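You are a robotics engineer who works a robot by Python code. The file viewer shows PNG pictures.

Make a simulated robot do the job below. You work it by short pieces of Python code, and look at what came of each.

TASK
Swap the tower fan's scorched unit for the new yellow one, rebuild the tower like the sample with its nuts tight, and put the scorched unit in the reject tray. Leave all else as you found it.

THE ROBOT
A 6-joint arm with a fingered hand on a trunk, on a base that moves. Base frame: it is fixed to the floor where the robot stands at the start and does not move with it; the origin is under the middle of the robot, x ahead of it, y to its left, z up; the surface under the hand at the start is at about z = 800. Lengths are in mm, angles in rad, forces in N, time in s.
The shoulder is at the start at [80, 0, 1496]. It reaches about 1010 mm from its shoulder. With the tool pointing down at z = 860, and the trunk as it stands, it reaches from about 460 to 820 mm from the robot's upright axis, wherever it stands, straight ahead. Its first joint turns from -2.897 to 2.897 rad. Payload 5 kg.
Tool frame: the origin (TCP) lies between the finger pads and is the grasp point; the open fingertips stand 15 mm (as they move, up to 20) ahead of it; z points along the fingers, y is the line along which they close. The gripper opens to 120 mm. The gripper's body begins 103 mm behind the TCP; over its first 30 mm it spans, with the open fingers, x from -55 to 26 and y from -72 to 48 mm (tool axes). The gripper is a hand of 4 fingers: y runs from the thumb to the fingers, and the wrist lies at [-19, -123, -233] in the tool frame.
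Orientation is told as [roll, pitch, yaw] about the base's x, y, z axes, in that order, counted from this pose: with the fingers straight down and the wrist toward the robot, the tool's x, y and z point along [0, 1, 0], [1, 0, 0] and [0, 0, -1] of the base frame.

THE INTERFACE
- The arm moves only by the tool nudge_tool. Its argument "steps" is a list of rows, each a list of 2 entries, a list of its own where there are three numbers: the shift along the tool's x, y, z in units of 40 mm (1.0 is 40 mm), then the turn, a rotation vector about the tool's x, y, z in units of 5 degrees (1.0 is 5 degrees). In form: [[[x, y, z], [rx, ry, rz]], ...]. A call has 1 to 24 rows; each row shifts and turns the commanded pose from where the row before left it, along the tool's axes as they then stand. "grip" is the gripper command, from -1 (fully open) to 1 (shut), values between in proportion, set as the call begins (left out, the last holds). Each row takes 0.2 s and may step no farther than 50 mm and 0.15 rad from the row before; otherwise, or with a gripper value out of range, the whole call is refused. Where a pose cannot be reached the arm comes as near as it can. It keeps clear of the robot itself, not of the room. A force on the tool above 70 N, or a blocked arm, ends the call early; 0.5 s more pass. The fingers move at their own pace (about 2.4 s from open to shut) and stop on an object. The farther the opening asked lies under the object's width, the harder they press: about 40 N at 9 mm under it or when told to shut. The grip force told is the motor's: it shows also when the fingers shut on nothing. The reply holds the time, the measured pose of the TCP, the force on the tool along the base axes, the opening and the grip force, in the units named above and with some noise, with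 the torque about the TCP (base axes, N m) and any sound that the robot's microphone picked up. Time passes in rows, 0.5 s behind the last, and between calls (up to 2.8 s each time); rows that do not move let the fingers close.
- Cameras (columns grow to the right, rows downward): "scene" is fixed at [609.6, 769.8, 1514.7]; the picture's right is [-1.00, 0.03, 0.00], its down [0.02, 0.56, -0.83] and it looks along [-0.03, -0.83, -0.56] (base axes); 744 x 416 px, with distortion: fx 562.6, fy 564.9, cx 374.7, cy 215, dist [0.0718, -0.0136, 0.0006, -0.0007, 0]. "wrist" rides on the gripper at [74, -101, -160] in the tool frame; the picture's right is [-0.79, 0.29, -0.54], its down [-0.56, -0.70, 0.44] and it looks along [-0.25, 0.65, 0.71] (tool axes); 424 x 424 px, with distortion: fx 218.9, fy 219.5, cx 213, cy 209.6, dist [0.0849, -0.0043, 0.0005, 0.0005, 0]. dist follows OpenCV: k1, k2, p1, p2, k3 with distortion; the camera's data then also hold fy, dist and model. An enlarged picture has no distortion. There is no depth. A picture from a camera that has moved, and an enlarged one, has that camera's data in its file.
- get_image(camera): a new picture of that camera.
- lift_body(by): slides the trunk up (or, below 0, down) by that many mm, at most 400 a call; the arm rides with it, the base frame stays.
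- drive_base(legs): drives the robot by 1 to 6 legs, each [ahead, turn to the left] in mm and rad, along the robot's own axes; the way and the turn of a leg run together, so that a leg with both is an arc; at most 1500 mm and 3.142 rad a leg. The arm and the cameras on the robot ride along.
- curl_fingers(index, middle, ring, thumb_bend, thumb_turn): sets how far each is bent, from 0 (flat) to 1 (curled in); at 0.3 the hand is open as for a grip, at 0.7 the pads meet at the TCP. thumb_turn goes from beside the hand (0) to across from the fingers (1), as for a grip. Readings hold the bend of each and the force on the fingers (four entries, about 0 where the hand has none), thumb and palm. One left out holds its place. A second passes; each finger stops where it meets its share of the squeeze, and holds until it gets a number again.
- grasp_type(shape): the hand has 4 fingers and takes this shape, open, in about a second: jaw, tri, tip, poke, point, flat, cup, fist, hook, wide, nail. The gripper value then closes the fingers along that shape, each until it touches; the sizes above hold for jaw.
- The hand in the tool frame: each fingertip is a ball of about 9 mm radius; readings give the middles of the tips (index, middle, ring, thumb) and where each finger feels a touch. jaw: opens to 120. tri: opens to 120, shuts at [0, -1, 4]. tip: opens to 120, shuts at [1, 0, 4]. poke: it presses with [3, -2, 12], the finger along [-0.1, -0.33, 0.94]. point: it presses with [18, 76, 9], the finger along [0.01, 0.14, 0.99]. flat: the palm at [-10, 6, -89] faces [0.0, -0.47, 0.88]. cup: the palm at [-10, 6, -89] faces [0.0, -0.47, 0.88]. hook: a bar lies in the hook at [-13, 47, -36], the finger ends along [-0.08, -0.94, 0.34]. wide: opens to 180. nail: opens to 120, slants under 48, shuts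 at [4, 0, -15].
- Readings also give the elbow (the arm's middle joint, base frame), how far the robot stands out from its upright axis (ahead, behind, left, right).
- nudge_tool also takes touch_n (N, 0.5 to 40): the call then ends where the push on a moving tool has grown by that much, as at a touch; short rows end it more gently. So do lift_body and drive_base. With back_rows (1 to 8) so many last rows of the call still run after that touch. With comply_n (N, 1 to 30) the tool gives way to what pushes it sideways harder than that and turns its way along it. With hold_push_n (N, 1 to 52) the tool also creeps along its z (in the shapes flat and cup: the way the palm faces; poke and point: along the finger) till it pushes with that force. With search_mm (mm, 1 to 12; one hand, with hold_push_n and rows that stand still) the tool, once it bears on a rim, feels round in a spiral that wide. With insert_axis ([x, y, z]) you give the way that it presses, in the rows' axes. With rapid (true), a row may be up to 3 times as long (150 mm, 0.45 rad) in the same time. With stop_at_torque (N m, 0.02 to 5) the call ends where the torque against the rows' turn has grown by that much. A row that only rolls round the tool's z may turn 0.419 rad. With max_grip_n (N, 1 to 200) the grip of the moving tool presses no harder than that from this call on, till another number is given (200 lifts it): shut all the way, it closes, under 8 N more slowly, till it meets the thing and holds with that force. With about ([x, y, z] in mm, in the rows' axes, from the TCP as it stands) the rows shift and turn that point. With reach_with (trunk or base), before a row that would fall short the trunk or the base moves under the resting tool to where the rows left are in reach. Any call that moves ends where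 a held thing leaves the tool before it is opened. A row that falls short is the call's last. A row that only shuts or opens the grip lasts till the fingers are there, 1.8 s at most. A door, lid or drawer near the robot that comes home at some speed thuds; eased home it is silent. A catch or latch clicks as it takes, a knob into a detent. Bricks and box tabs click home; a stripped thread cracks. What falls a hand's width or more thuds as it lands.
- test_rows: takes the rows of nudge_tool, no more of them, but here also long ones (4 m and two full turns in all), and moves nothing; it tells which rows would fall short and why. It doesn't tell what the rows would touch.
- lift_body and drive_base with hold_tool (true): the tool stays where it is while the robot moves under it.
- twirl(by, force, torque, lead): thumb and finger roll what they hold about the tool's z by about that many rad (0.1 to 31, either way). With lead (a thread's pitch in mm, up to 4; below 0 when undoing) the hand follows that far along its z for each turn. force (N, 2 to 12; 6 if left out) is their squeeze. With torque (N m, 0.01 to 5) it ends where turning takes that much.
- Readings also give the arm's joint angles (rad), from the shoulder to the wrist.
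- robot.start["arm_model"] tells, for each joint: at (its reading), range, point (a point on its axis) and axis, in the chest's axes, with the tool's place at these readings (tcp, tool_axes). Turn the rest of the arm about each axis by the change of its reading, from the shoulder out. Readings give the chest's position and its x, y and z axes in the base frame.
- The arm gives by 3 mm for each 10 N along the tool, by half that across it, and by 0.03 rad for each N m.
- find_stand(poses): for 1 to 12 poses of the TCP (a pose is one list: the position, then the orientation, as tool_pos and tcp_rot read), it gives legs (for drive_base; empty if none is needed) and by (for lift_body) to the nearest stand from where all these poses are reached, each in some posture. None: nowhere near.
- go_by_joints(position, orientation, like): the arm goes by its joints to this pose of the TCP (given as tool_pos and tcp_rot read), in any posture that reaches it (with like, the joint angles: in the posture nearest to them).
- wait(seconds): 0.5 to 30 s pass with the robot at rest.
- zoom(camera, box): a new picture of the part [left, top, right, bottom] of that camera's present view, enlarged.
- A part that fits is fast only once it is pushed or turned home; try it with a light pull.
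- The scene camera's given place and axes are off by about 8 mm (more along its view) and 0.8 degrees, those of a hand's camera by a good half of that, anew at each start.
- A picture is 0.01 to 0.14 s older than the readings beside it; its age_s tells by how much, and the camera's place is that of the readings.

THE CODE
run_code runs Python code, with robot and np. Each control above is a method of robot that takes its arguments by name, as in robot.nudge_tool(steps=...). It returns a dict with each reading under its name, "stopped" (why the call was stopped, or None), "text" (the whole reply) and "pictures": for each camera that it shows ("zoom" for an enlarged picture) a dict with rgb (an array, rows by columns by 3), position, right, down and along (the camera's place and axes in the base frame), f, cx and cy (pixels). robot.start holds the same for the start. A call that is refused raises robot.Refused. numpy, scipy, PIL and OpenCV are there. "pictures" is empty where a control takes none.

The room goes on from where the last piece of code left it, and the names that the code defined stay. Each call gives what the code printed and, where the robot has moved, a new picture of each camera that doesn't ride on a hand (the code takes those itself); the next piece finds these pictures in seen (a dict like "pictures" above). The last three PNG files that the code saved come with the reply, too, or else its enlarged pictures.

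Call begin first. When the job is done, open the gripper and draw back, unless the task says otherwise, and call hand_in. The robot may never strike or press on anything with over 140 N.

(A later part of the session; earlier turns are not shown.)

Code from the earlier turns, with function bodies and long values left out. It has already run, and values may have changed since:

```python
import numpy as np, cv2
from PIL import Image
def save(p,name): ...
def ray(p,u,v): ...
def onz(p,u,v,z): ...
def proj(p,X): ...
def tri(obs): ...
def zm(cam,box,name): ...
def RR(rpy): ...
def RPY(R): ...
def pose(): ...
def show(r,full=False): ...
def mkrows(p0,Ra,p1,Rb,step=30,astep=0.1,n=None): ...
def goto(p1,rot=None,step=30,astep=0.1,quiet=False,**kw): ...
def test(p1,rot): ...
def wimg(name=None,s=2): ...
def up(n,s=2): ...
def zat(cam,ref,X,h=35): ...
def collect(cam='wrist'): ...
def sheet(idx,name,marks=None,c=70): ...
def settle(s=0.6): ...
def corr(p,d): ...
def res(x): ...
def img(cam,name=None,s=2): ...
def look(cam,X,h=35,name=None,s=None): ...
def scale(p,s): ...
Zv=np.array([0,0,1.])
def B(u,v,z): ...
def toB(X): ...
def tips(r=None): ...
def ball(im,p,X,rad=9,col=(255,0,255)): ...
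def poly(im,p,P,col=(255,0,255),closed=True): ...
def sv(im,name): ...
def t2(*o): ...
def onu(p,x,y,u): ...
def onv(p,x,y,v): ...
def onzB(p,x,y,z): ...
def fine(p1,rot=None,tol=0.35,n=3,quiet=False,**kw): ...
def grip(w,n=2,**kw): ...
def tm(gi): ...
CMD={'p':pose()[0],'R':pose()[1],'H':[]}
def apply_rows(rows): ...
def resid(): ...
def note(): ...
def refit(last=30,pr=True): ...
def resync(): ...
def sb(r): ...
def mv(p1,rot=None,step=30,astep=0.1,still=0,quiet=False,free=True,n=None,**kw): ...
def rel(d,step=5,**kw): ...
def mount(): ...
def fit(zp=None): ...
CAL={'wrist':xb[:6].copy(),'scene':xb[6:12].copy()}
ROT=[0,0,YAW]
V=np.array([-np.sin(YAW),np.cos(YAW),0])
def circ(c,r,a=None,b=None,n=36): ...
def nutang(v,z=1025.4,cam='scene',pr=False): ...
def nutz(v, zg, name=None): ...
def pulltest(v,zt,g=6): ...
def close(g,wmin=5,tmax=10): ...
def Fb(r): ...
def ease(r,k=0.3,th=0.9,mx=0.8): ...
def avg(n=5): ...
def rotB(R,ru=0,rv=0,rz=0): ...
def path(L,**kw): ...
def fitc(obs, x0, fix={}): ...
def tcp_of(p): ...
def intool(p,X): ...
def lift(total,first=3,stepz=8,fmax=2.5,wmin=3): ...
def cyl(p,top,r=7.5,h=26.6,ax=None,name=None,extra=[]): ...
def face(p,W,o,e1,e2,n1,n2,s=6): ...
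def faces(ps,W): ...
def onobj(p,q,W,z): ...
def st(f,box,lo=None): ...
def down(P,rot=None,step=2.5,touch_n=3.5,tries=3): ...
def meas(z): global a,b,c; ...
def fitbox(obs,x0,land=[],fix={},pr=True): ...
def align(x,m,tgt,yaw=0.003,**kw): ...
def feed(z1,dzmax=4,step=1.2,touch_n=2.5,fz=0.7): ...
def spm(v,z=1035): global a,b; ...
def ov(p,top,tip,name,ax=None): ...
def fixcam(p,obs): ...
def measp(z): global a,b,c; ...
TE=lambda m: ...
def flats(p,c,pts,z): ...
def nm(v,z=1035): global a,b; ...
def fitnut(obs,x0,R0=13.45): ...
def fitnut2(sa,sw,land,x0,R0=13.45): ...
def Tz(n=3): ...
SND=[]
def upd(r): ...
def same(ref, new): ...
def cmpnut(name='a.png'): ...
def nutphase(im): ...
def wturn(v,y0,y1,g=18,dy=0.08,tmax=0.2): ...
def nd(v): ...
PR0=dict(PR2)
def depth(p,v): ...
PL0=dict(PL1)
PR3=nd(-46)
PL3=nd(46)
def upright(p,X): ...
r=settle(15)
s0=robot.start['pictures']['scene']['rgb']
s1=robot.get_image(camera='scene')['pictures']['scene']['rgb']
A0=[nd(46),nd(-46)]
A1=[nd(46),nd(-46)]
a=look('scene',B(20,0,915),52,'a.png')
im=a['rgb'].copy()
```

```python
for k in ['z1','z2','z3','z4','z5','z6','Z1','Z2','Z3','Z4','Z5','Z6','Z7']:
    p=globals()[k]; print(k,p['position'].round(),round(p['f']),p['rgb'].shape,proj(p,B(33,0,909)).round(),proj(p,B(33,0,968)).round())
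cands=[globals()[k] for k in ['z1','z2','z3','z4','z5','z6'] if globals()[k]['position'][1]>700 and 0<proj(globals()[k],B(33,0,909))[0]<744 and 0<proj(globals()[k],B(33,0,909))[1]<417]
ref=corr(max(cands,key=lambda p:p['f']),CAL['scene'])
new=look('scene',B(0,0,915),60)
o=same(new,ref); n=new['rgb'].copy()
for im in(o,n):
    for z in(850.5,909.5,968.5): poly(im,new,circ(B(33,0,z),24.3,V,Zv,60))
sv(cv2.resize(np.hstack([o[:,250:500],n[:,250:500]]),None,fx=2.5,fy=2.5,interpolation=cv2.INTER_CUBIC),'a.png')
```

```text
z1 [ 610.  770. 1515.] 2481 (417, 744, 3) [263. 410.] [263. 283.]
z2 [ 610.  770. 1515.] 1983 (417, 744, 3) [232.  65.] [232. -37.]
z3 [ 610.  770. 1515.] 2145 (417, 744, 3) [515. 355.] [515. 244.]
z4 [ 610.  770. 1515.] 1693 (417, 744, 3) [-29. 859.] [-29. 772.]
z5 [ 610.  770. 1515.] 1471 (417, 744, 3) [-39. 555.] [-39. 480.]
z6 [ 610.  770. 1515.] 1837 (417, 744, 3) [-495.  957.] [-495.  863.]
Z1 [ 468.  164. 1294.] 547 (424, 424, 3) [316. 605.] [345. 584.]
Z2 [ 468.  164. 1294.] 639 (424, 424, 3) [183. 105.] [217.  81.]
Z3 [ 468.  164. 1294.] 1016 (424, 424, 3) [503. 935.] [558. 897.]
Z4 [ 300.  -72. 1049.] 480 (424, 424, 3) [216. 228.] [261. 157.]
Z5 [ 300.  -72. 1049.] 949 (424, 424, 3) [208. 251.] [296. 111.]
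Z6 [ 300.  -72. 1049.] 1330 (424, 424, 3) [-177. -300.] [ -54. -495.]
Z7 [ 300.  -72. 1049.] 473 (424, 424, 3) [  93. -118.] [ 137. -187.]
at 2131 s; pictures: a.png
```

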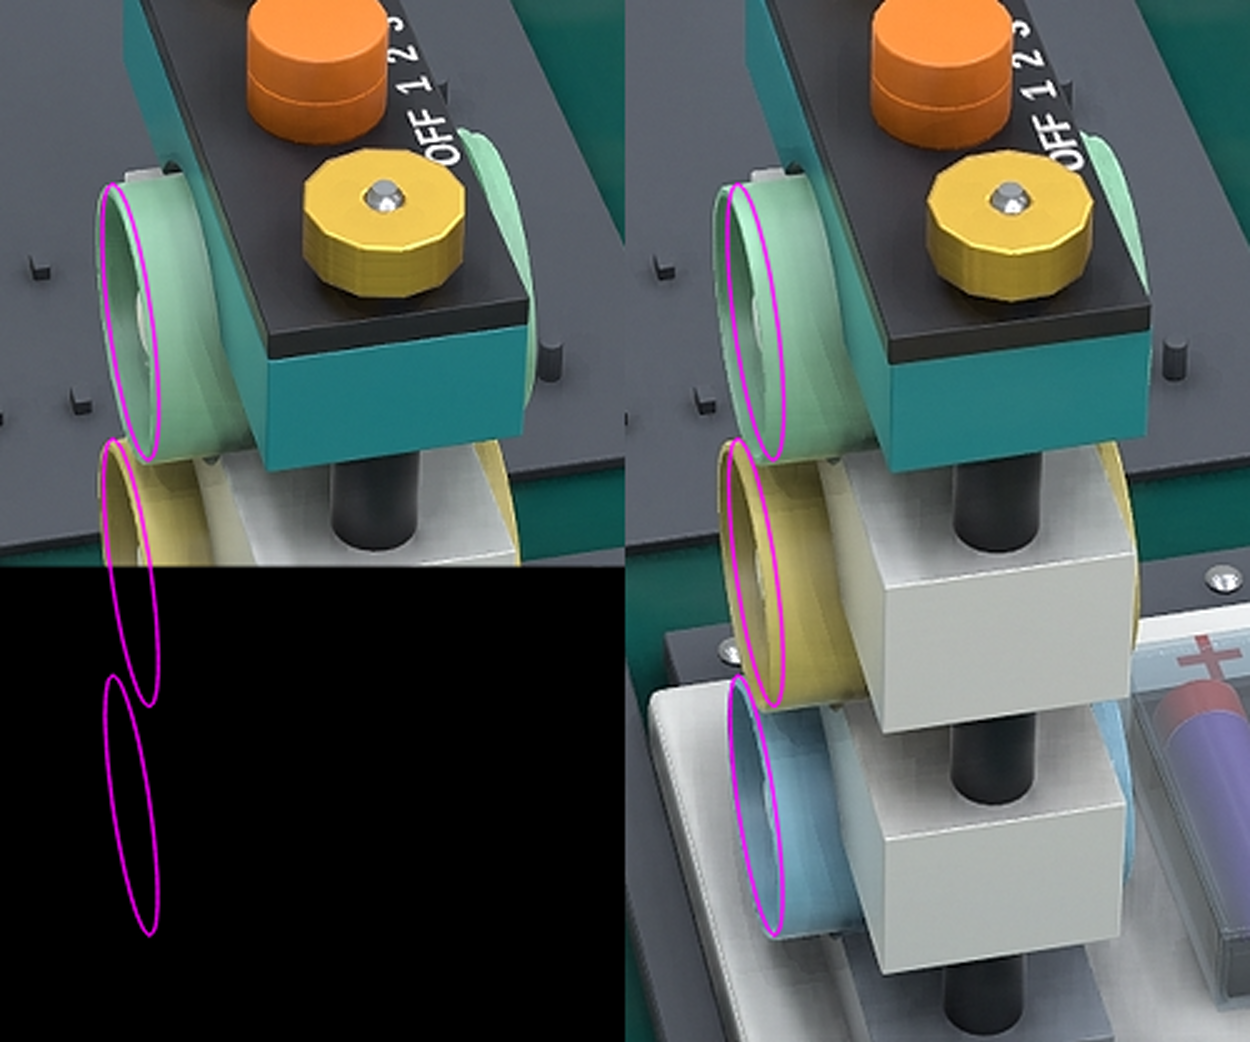

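```python
upd(robot.grasp_type(shape='tip')); grip(86,n=4,max_grip_n=8)
r=path([((-40,-80,1100),25),((-2,2,1090),20),((-4,-1,1075),8),((-2,1,1062),6),((-3,0,1050),5)],rot=ROT); refit(4)
r=down((-2.5,0,1010),ROT,step=3,touch_n=3)
a=look('scene',B(0,0,1025),45,'a.png'); b=look('wrist',B(0,0,1015),95,'b.png'); print(r['fingertips'])
```

```text
t 2134.0 cmd [ -90. -170. 1110.] err [-0.5 -0.  -1.1] [ 0.002 -0.004 -0.004] F [0.1 0.3 0. ] T [-0.02  0.    0.04] w 86.5 gf 0.1 
t 2135.5 cmd [ -40.  -80. 1100.] err [-0.8 -2.  -1.1] [ 0.002  0.002 -0.004] F [-0.6  0.3 -0.3] T [ 0.01 -0.    0.04] w 86.4 gf 0.0 
t 2137.1 cmd [  -2.    2. 1090.] err [-0.7 -0.1 -1. ] [ 0.002  0.002 -0.004] F [-0.5 -0.  -0.3] T [ 0.    0.02 -0.01] w 86.4 gf 0.1 
t 2138.1 cmd [  -4.   -1. 1075.] err [-0.8  1.2  0.4] [ 0.004  0.003 -0.004] F [ 0.2 -0.  -0.1] T [ 0.03 -0.06 -0.03] w 86.4 gf 0.1 
t 2139.0 cmd [  -2.    1. 1062.] err [-0.5 -1.   0. ] [ 0.004  0.003 -0.004] F [-0.5 -0.5  0.2] T [0.01 0.01 0.  ] w 86.4 gf 0.0 
t 2140.1 cmd [  -3.   -0. 1050.] err [-0.3  0.2  0. ] [ 0.004  0.003 -0.004] F [-0.7 -1.1  0. ] T [-0.03  0.01  0.04] w 86.4 gf 0.1 
refit 4 [-0.6049 -0.0335 -0.15    0.0031  0.0025 -0.0035] rms [0.3043 0.7658 0.5195 0.0009 0.0001 0.    ]
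t 2143.3 cmd [  -2.5   -0.  1010. ] err [-0.7 -0.5  1.2] [ 0.002  0.002 -0.004] F [-0.5  0.7  0.2] T [-0.03 -0.01  0.01] w 86.4 gf 0.0 
[[0.2, 51.9, 5.2], [-11.3, -4.3, -55.6], [-33.0, -7.8, -65.1], [-0.1, -52.6, 2.8]]
at 2143 s; pictures: scene, a.png, b.png
```

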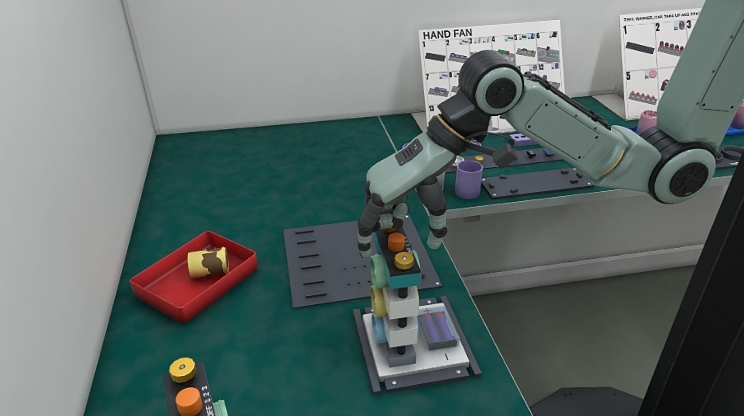

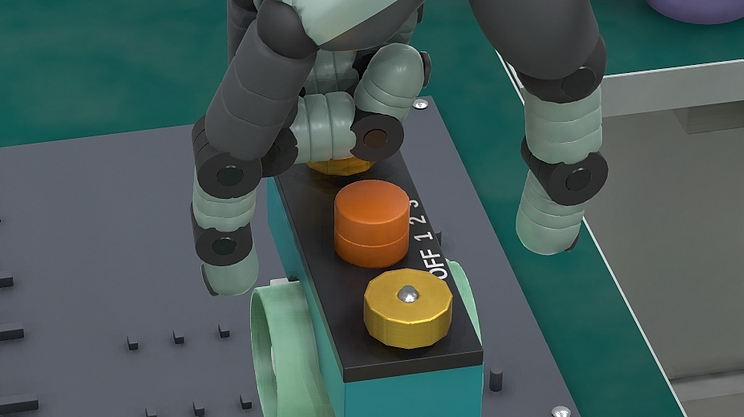

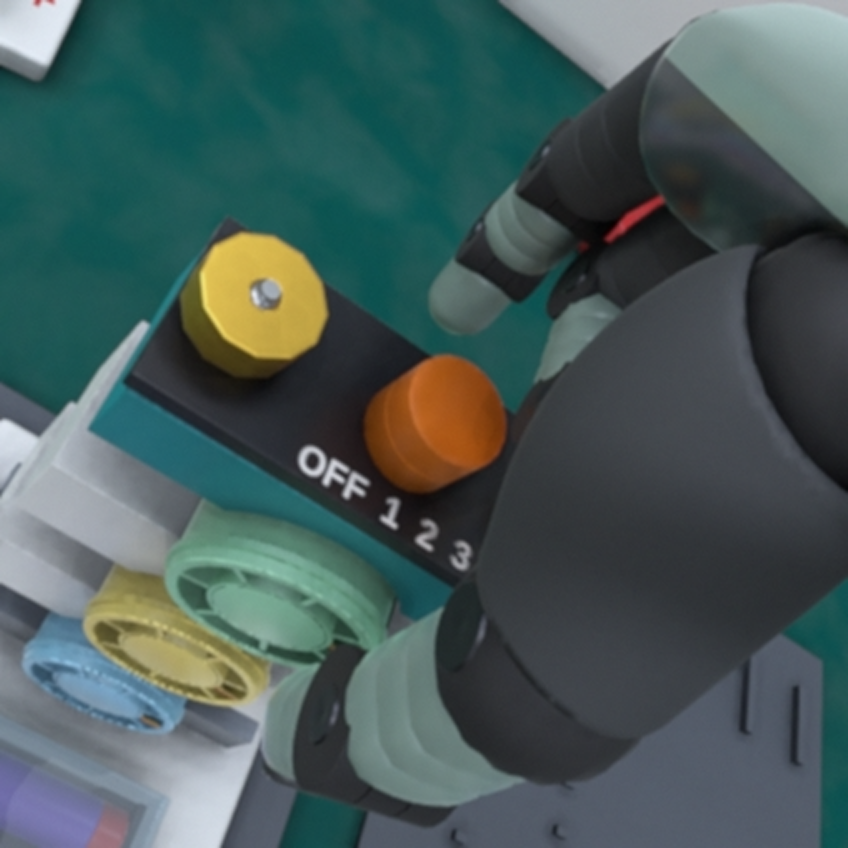

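```python
RG=rotB(RR(ROT),rv=0.2)
r=mv(B(0,0,1012),RG,step=2,astep=0.04,still=1,touch_n=3)
r=down((0,0,1005),RG,step=1.5,touch_n=3)
def rimu(z,pr=True):
    # u of a unit's rear rim from its left outline in the scene picture
    p=look('scene',B(30,0,z),22); im=p['rgb'].astype(float); us=np.arange(28,42,0.1); sc=[]
    g=cv2.GaussianBlur(im,(0,0),1.0)
    for u in us:
        C=np.array([proj(p,X) for X in circ(B(u,0,z),24.3,V,Zv,120)]); i0,i1=C[:,1].argmin(),C[:,1].argmax()
        cx=np.interp(C[:,1],[C[i0,1],C[i1,1]],[C[i0,0],C[i1,0]]); sel=(C[:,0]<cx)&(C[:,1]>C[i0,1]+0.35*(C[i1,1]-C[i0,1]))&(C[:,1]<C[i0,1]+0.8*(C[i1,1]-C[i0,1]))
        x,y=C[sel,0].astype(np.float32)[None],C[sel,1].astype(np.float32)[None]
        sc.append((cv2.remap(g,x+1.5,y,cv2.INTER_LINEAR)-cv2.remap(g,x-1.5,y,cv2.INTER_LINEAR)).sum(2).mean())
    return round(us[int(np.argmax(sc))],1)
print([rimu(z) for z in(968.5,909.5,850.5)])
a=look('scene',B(10,0,1005),38,'a.png')
```

```text
t 2144.8 cmd [   0.    0. 1012.] err [-1.3 -1.4  0.9] [-0.002 -0.001 -0.004] F [ 0.8 -0.4  0.2] T [0.01 0.03 0.  ] w 86.4 gf 0.1 
t 2146.2 cmd [   0.    0. 1005.] err [0.5 0.5 1.4] [ 0.    -0.003 -0.004] F [-0.3 -0.8  0.1] T [0.03 0.   0.  ] w 86.4 gf 0.0 
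[np.float64(35.5), np.float64(35.1), np.float64(33.6)]
at 2146 s; pictures: scene, a.png
```

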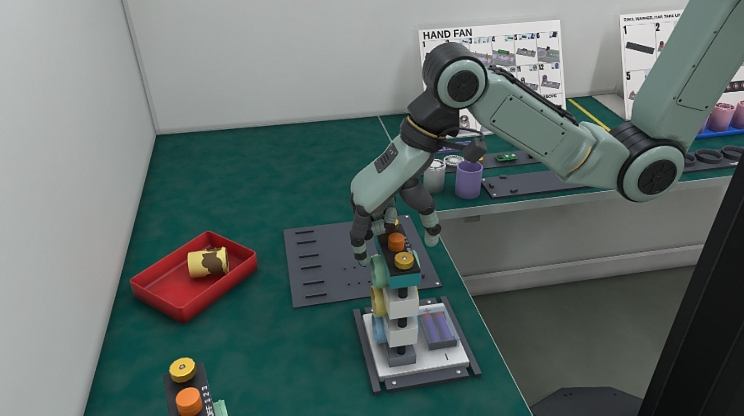

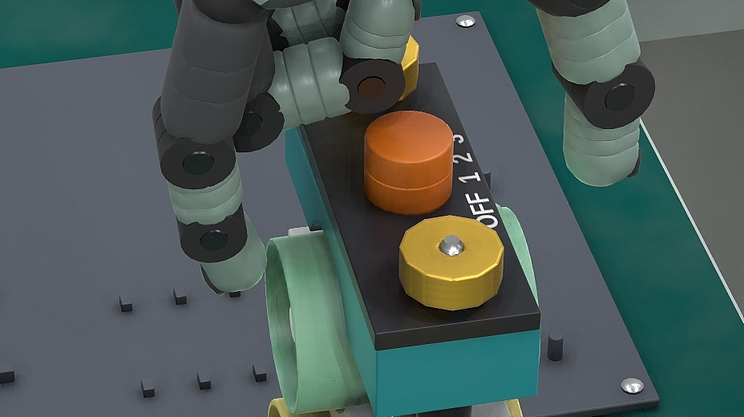

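```python
for k in range(16):
    r=rel([-0.6,0,0],step=0.3,still=2,free=False,quiet=True)
    F=Fb(r); u=rimu(968.5); print(toB(CMD['p']).round(1),F.round(1),r['finger forces'][:3],u)
    if u<=33.9 or F[0]>2.0 or r['stopped'] or max(r['finger forces'][1:])>0.5: break
r=rel([4,0,0],step=1,still=2,free=False)
print([rimu(z) for z in(968.5,909.5,850.5)])
a=look('scene',B(10,0,975),45,'a.png')
```

```text
[  -0.6    0.  1005. ] [-0.4 -0.4 -0.2] [0.0, 0.0, 0.0] 35.5
[  -1.2   -0.  1005. ] [0.3 0.1 0.1] [0.0, 0.0, 0.0] 35.5
[  -1.8   -0.  1005. ] [0.  0.2 0.3] [0.0, 0.0, 0.0] 35.5
[  -2.4   -0.  1005. ] [ 0.3 -0.4 -0. ] [0.0, 0.0, 0.0] 35.5
[  -3.   -0. 1005.] [-0.4  0.1  0.3] [0.0, 0.1, 0.0] 28.6
t 2153.6 cmd [   1.   -0. 1005.] err [ 0.3 -1.2  1.1] [-0.001 -0.003 -0.004] F [0.  0.1 0.2] T [-0.   -0.01 -0.01] w 86.4 gf 0.0 
[np.float64(28.7), np.float64(34.9), np.float64(33.6)]
at 2154 s; pictures: scene, a.png
```

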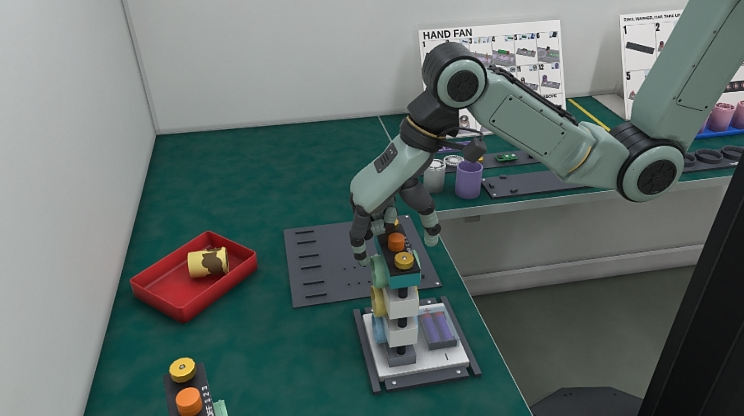

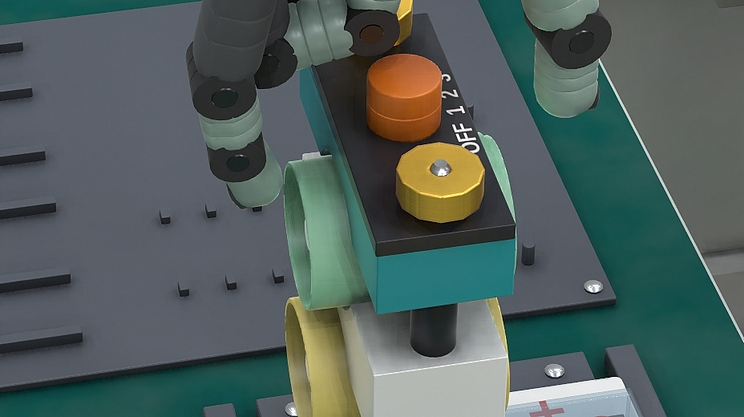

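```python
import re
def rimu(z,pr=True):
    p=look('scene',B(30,0,z),22); im=p['rgb'].astype(float); us=np.arange(31,40,0.1); sc=[]
    g=cv2.GaussianBlur(im,(0,0),1.0)
    for u in us:
        C=np.array([proj(p,X) for X in circ(B(u,0,z),24.3,V,Zv,120)]); i0,i1=C[:,1].argmin(),C[:,1].argmax()
        cx=np.interp(C[:,1],[C[i0,1],C[i1,1]],[C[i0,0],C[i1,0]]); sel=(C[:,0]<cx)&(C[:,1]>C[i0,1]+0.35*(C[i1,1]-C[i0,1]))&(C[:,1]<C[i0,1]+0.8*(C[i1,1]-C[i0,1]))
        x,y=C[sel,0].astype(np.float32)[None],C[sel,1].astype(np.float32)[None]
        sc.append((cv2.remap(g,x+1.5,y,cv2.INTER_LINEAR)-cv2.remap(g,x-1.5,y,cv2.INTER_LINEAR)).sum(2).mean())
    return round(float(us[int(np.argmax(sc))]),1)
print([rimu(z) for z in(968.5,909.5,850.5)])
def rims(name='a.png'):
    a=look('scene',B(20,0,915),52); im=a['rgb'].copy()
    for z in(850.5,909.5,968.5): poly(im,a,circ(B(33.3,0,z),24.3,V,Zv,60))
    sv(cv2.resize(im[:,200:620],None,fx=2,fy=2,interpolation=cv2.INTER_CUBIC),name)
rims()
```

```text
[35.1, 34.9, 33.6]
at 2154 s; pictures: a.png
```

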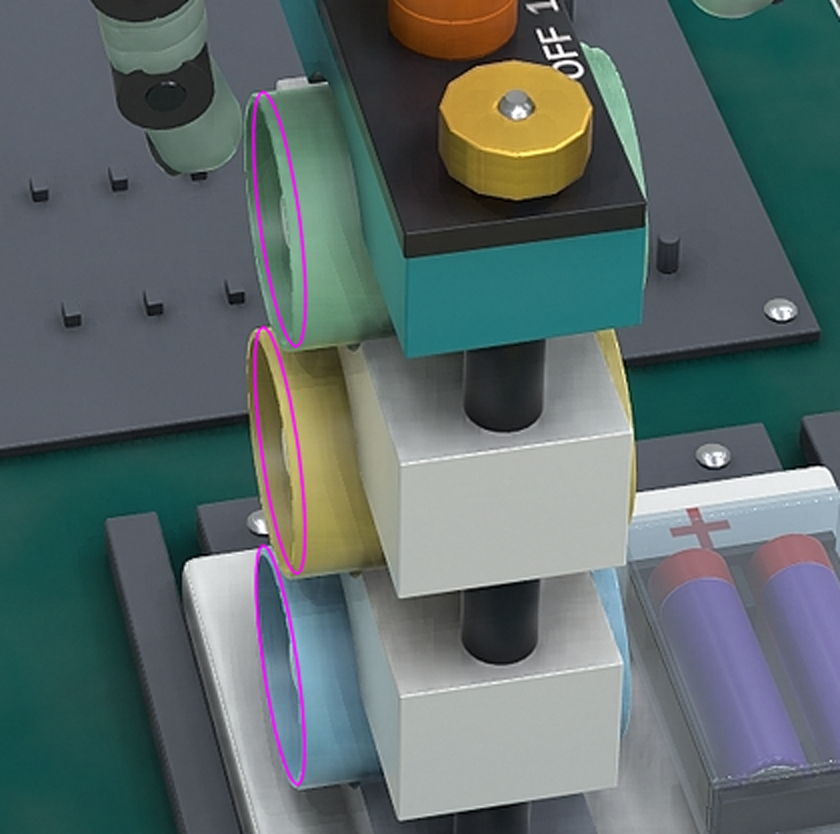

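```python
r=rel([-3.5,0,0],step=0.9,still=2,free=False)
for k in range(10):
    r=rel([-0.4,0,0],step=0.2,still=2,free=False,quiet=True)
    F=Fb(r); u=rimu(968.5); print(toB(CMD['p']).round(1),F.round(1),r['finger forces'][:3],u)
    if u<=33.9 or F[0]>2.0 or r['stopped'] or max(r['finger forces'][1:])>0.5: break
r=rel([4,0,0],step=1,still=2,free=False)
r=rel([0,0,30],step=3,still=1,touch_n=3.5)
if not r['stopped']: r=mv(B(0,0,1095),ROT,step=8,still=1,touch_n=4)
print([rimu(z) for z in(968.5,909.5,850.5)]); rims()
```

```text
t 2154.9 cmd [  -2.5   -0.  1005. ] err [ 0.1 -0.4  0.5] [ 0.    -0.003 -0.004] F [-0.2  0.1  0. ] T [0.01 0.01 0.02] w 86.4 gf 0.1 
[  -2.9   -0.  1005. ] [ 0.1 -0.1  0.1] [0.0, 0.0, 0.1] 35.1
[  -3.3   -0.  1005. ] [-0.3  0.   0.2] [0.0, 0.0, 0.0] 35.2
[  -3.7   -0.  1005. ] [-0.3  0.5  0.6] [0.0, 0.1, 0.0] 35.2
[  -4.1   -0.  1005. ] [0.3 0.1 0.2] [0.0, 0.0, 0.0] 35.2
[  -4.5   -0.  1005. ] [0.1 0.2 0.3] [0.0, 0.1, 0.1] 35.2
[  -4.9   -0.  1005. ] [-0.3 -0.3  0.4] [0.1, 0.1, 0.0] 34.3
[  -5.3   -0.  1005. ] [-0.2 -0.2 -0.4] [0.1, 0.1, 0.0] 34.3
[  -5.7   -0.  1005. ] [ 0.2 -0.2  0.2] [0.1, 0.0, 0.0] 33.5
t 2166.3 cmd [  -1.7   -0.  1005. ] err [ 2.  -0.1  0.9] [-0.001 -0.003 -0.004] F [-0.1  0.3 -0.2] T [ 0.01 -0.01 -0.01] w 86.4 gf 0.0 
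t 2168.8 cmd [  -1.7   -0.  1035. ] err [ 1.3 -1.7  0.9] [-0.003 -0.006 -0.003] F [-0.5  0.2  0.2] T [0.01 0.04 0.02] w 86.4 gf 0.0 
t 2171.6 cmd [   0.    0. 1095.] err [ 1.7 -0.8  0.1] [ 0.004  0.003 -0.001] F [0.2 0.1 0. ] T [ 0.02  0.03 -0.03] w 86.4 gf 0.0 
[33.6, 34.2, 33.6]
at 2172 s; pictures: scene, a.png
```

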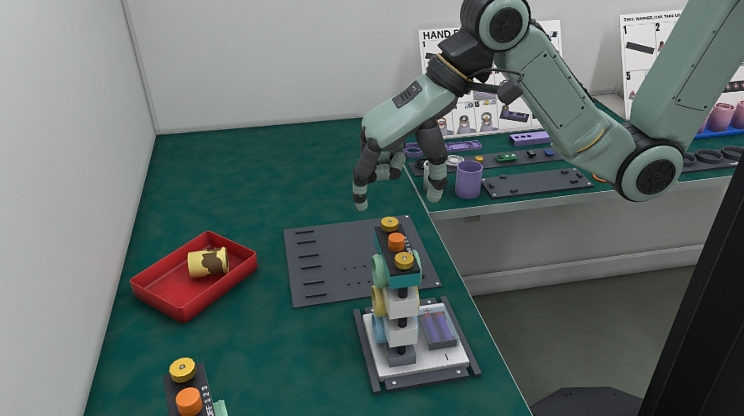

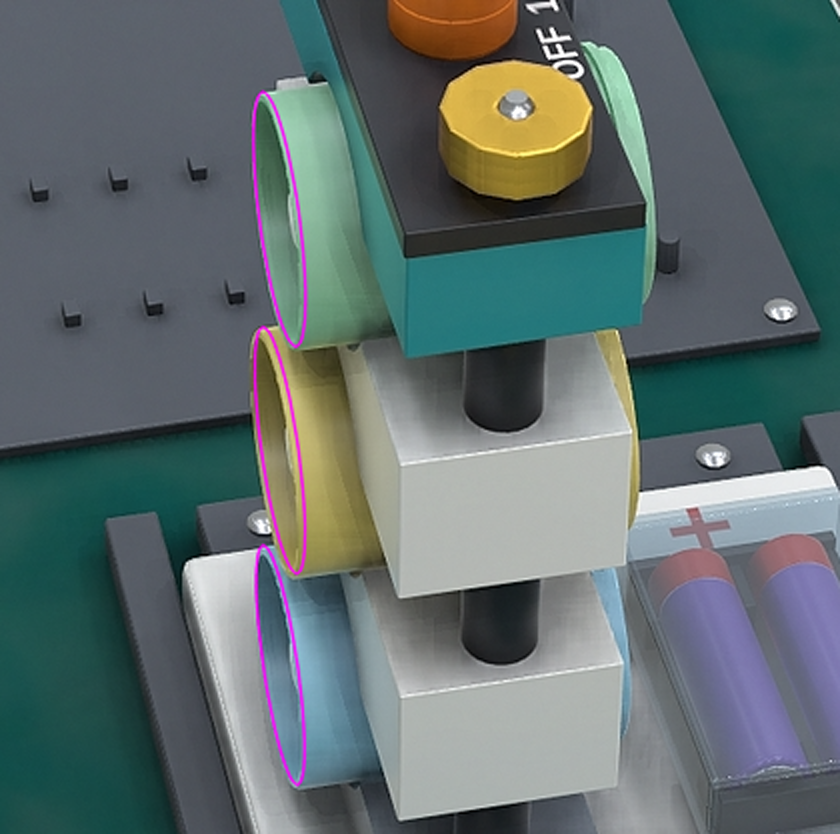

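```python
r=mv(B(-90,-170,1110),ROT,step=15,still=1,touch_n=5)
upd(robot.grasp_type(shape='jaw')); r=grip(120,n=8,max_grip_n=200)
for k in range(4):
    r=settle(15); print(r['time_s'],[rimu(z) for z in(968.5,909.5,850.5)])
print('L',depth(nd(46),46),'R',depth(nd(-46),-46),SND)
rims('a.png'); b=look('wrist',B(-10,0,930),70); sv(upright(b,B(-10,0,930)),'b.png')
```

```text
t 2179.6 cmd [ -90. -170. 1110.] err [ 2.4 -0.6  2. ] [ 0.004  0.003 -0.001] F [-0.2  0.3 -0.2] T [-0.02  0.01  0.01] w 86.4 gf 0.0 
t 2182.3 cmd [ -90. -170. 1110.] err [ 2.6 -0.5  1.9] [ 0.002  0.002 -0.001] F [ 0.4 -0.1  0.2] T [ 0.03 -0.01 -0.04] w 118.6 gf 0.0 
2197.3 [33.6, 34.2, 33.6]
2212.3 [33.6, 34.2, 33.6]
2227.3 [33.6, 34.2, 33.6]
2242.3 [33.6, 34.2, 33.6]
L [375.   146.37  93.66 361.03   8.75] R [375.   148.39 106.84 343.61   9.05] []
at 2242 s; pictures: scene, a.png, b.png
```

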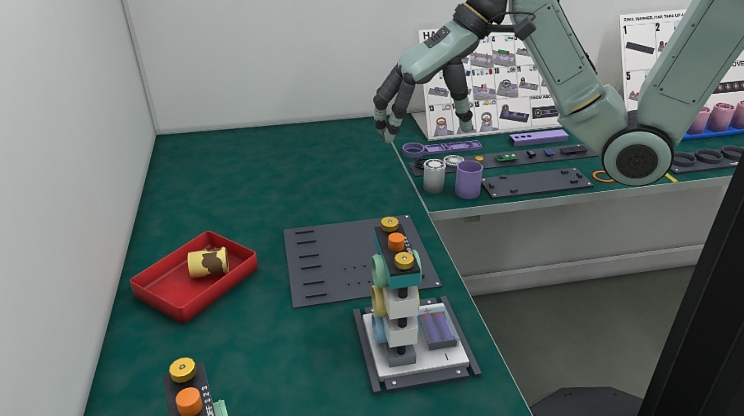

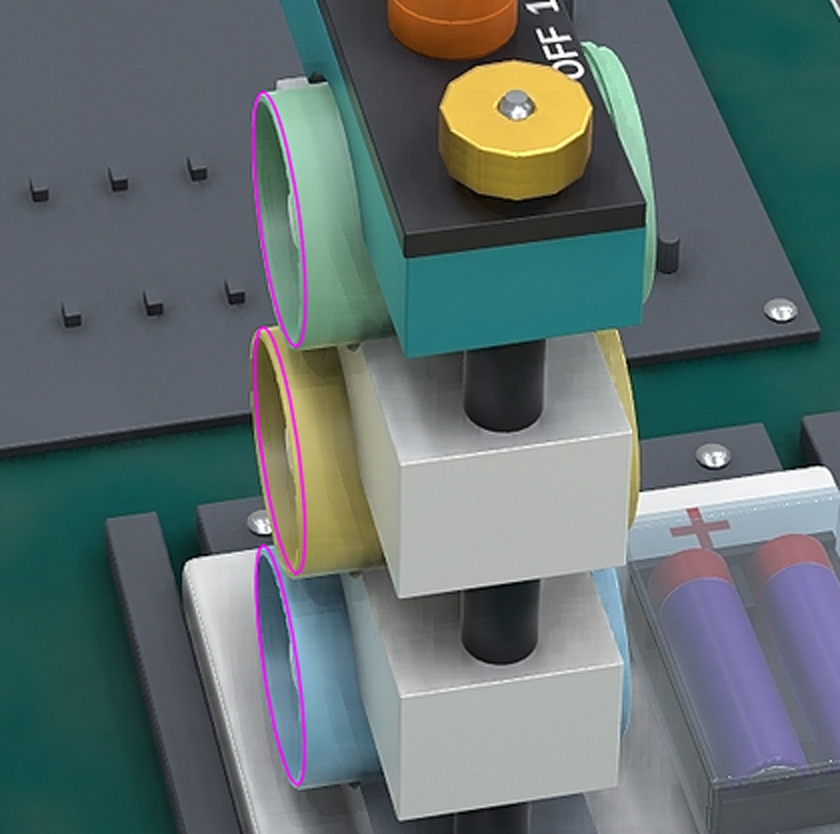

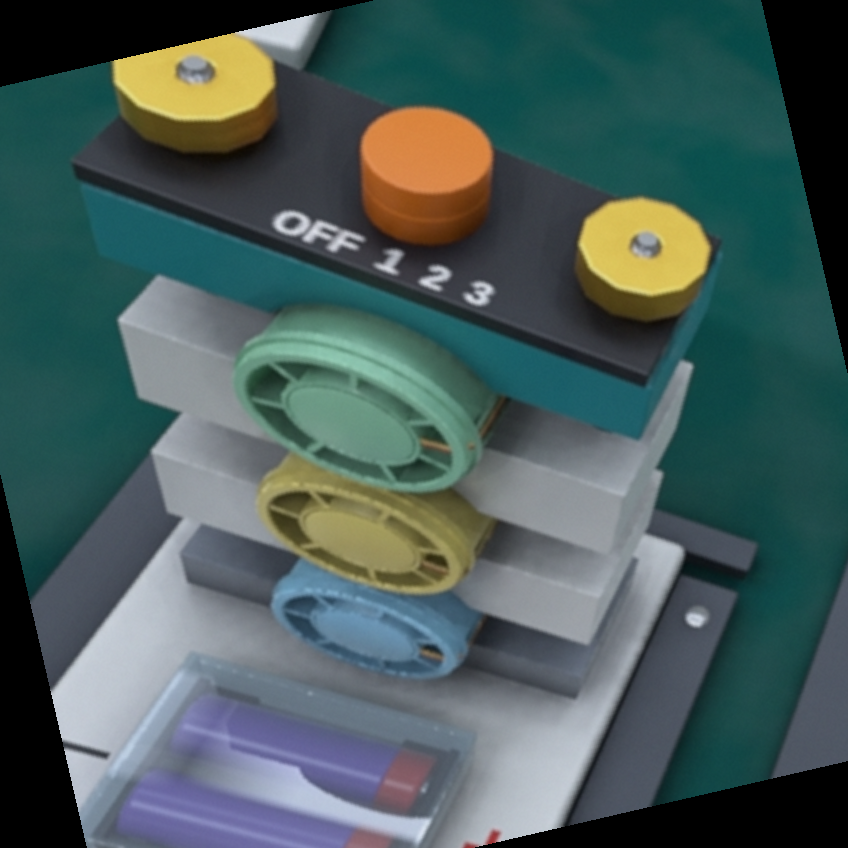

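Request:
hand_in()

```text
Handed in.
```

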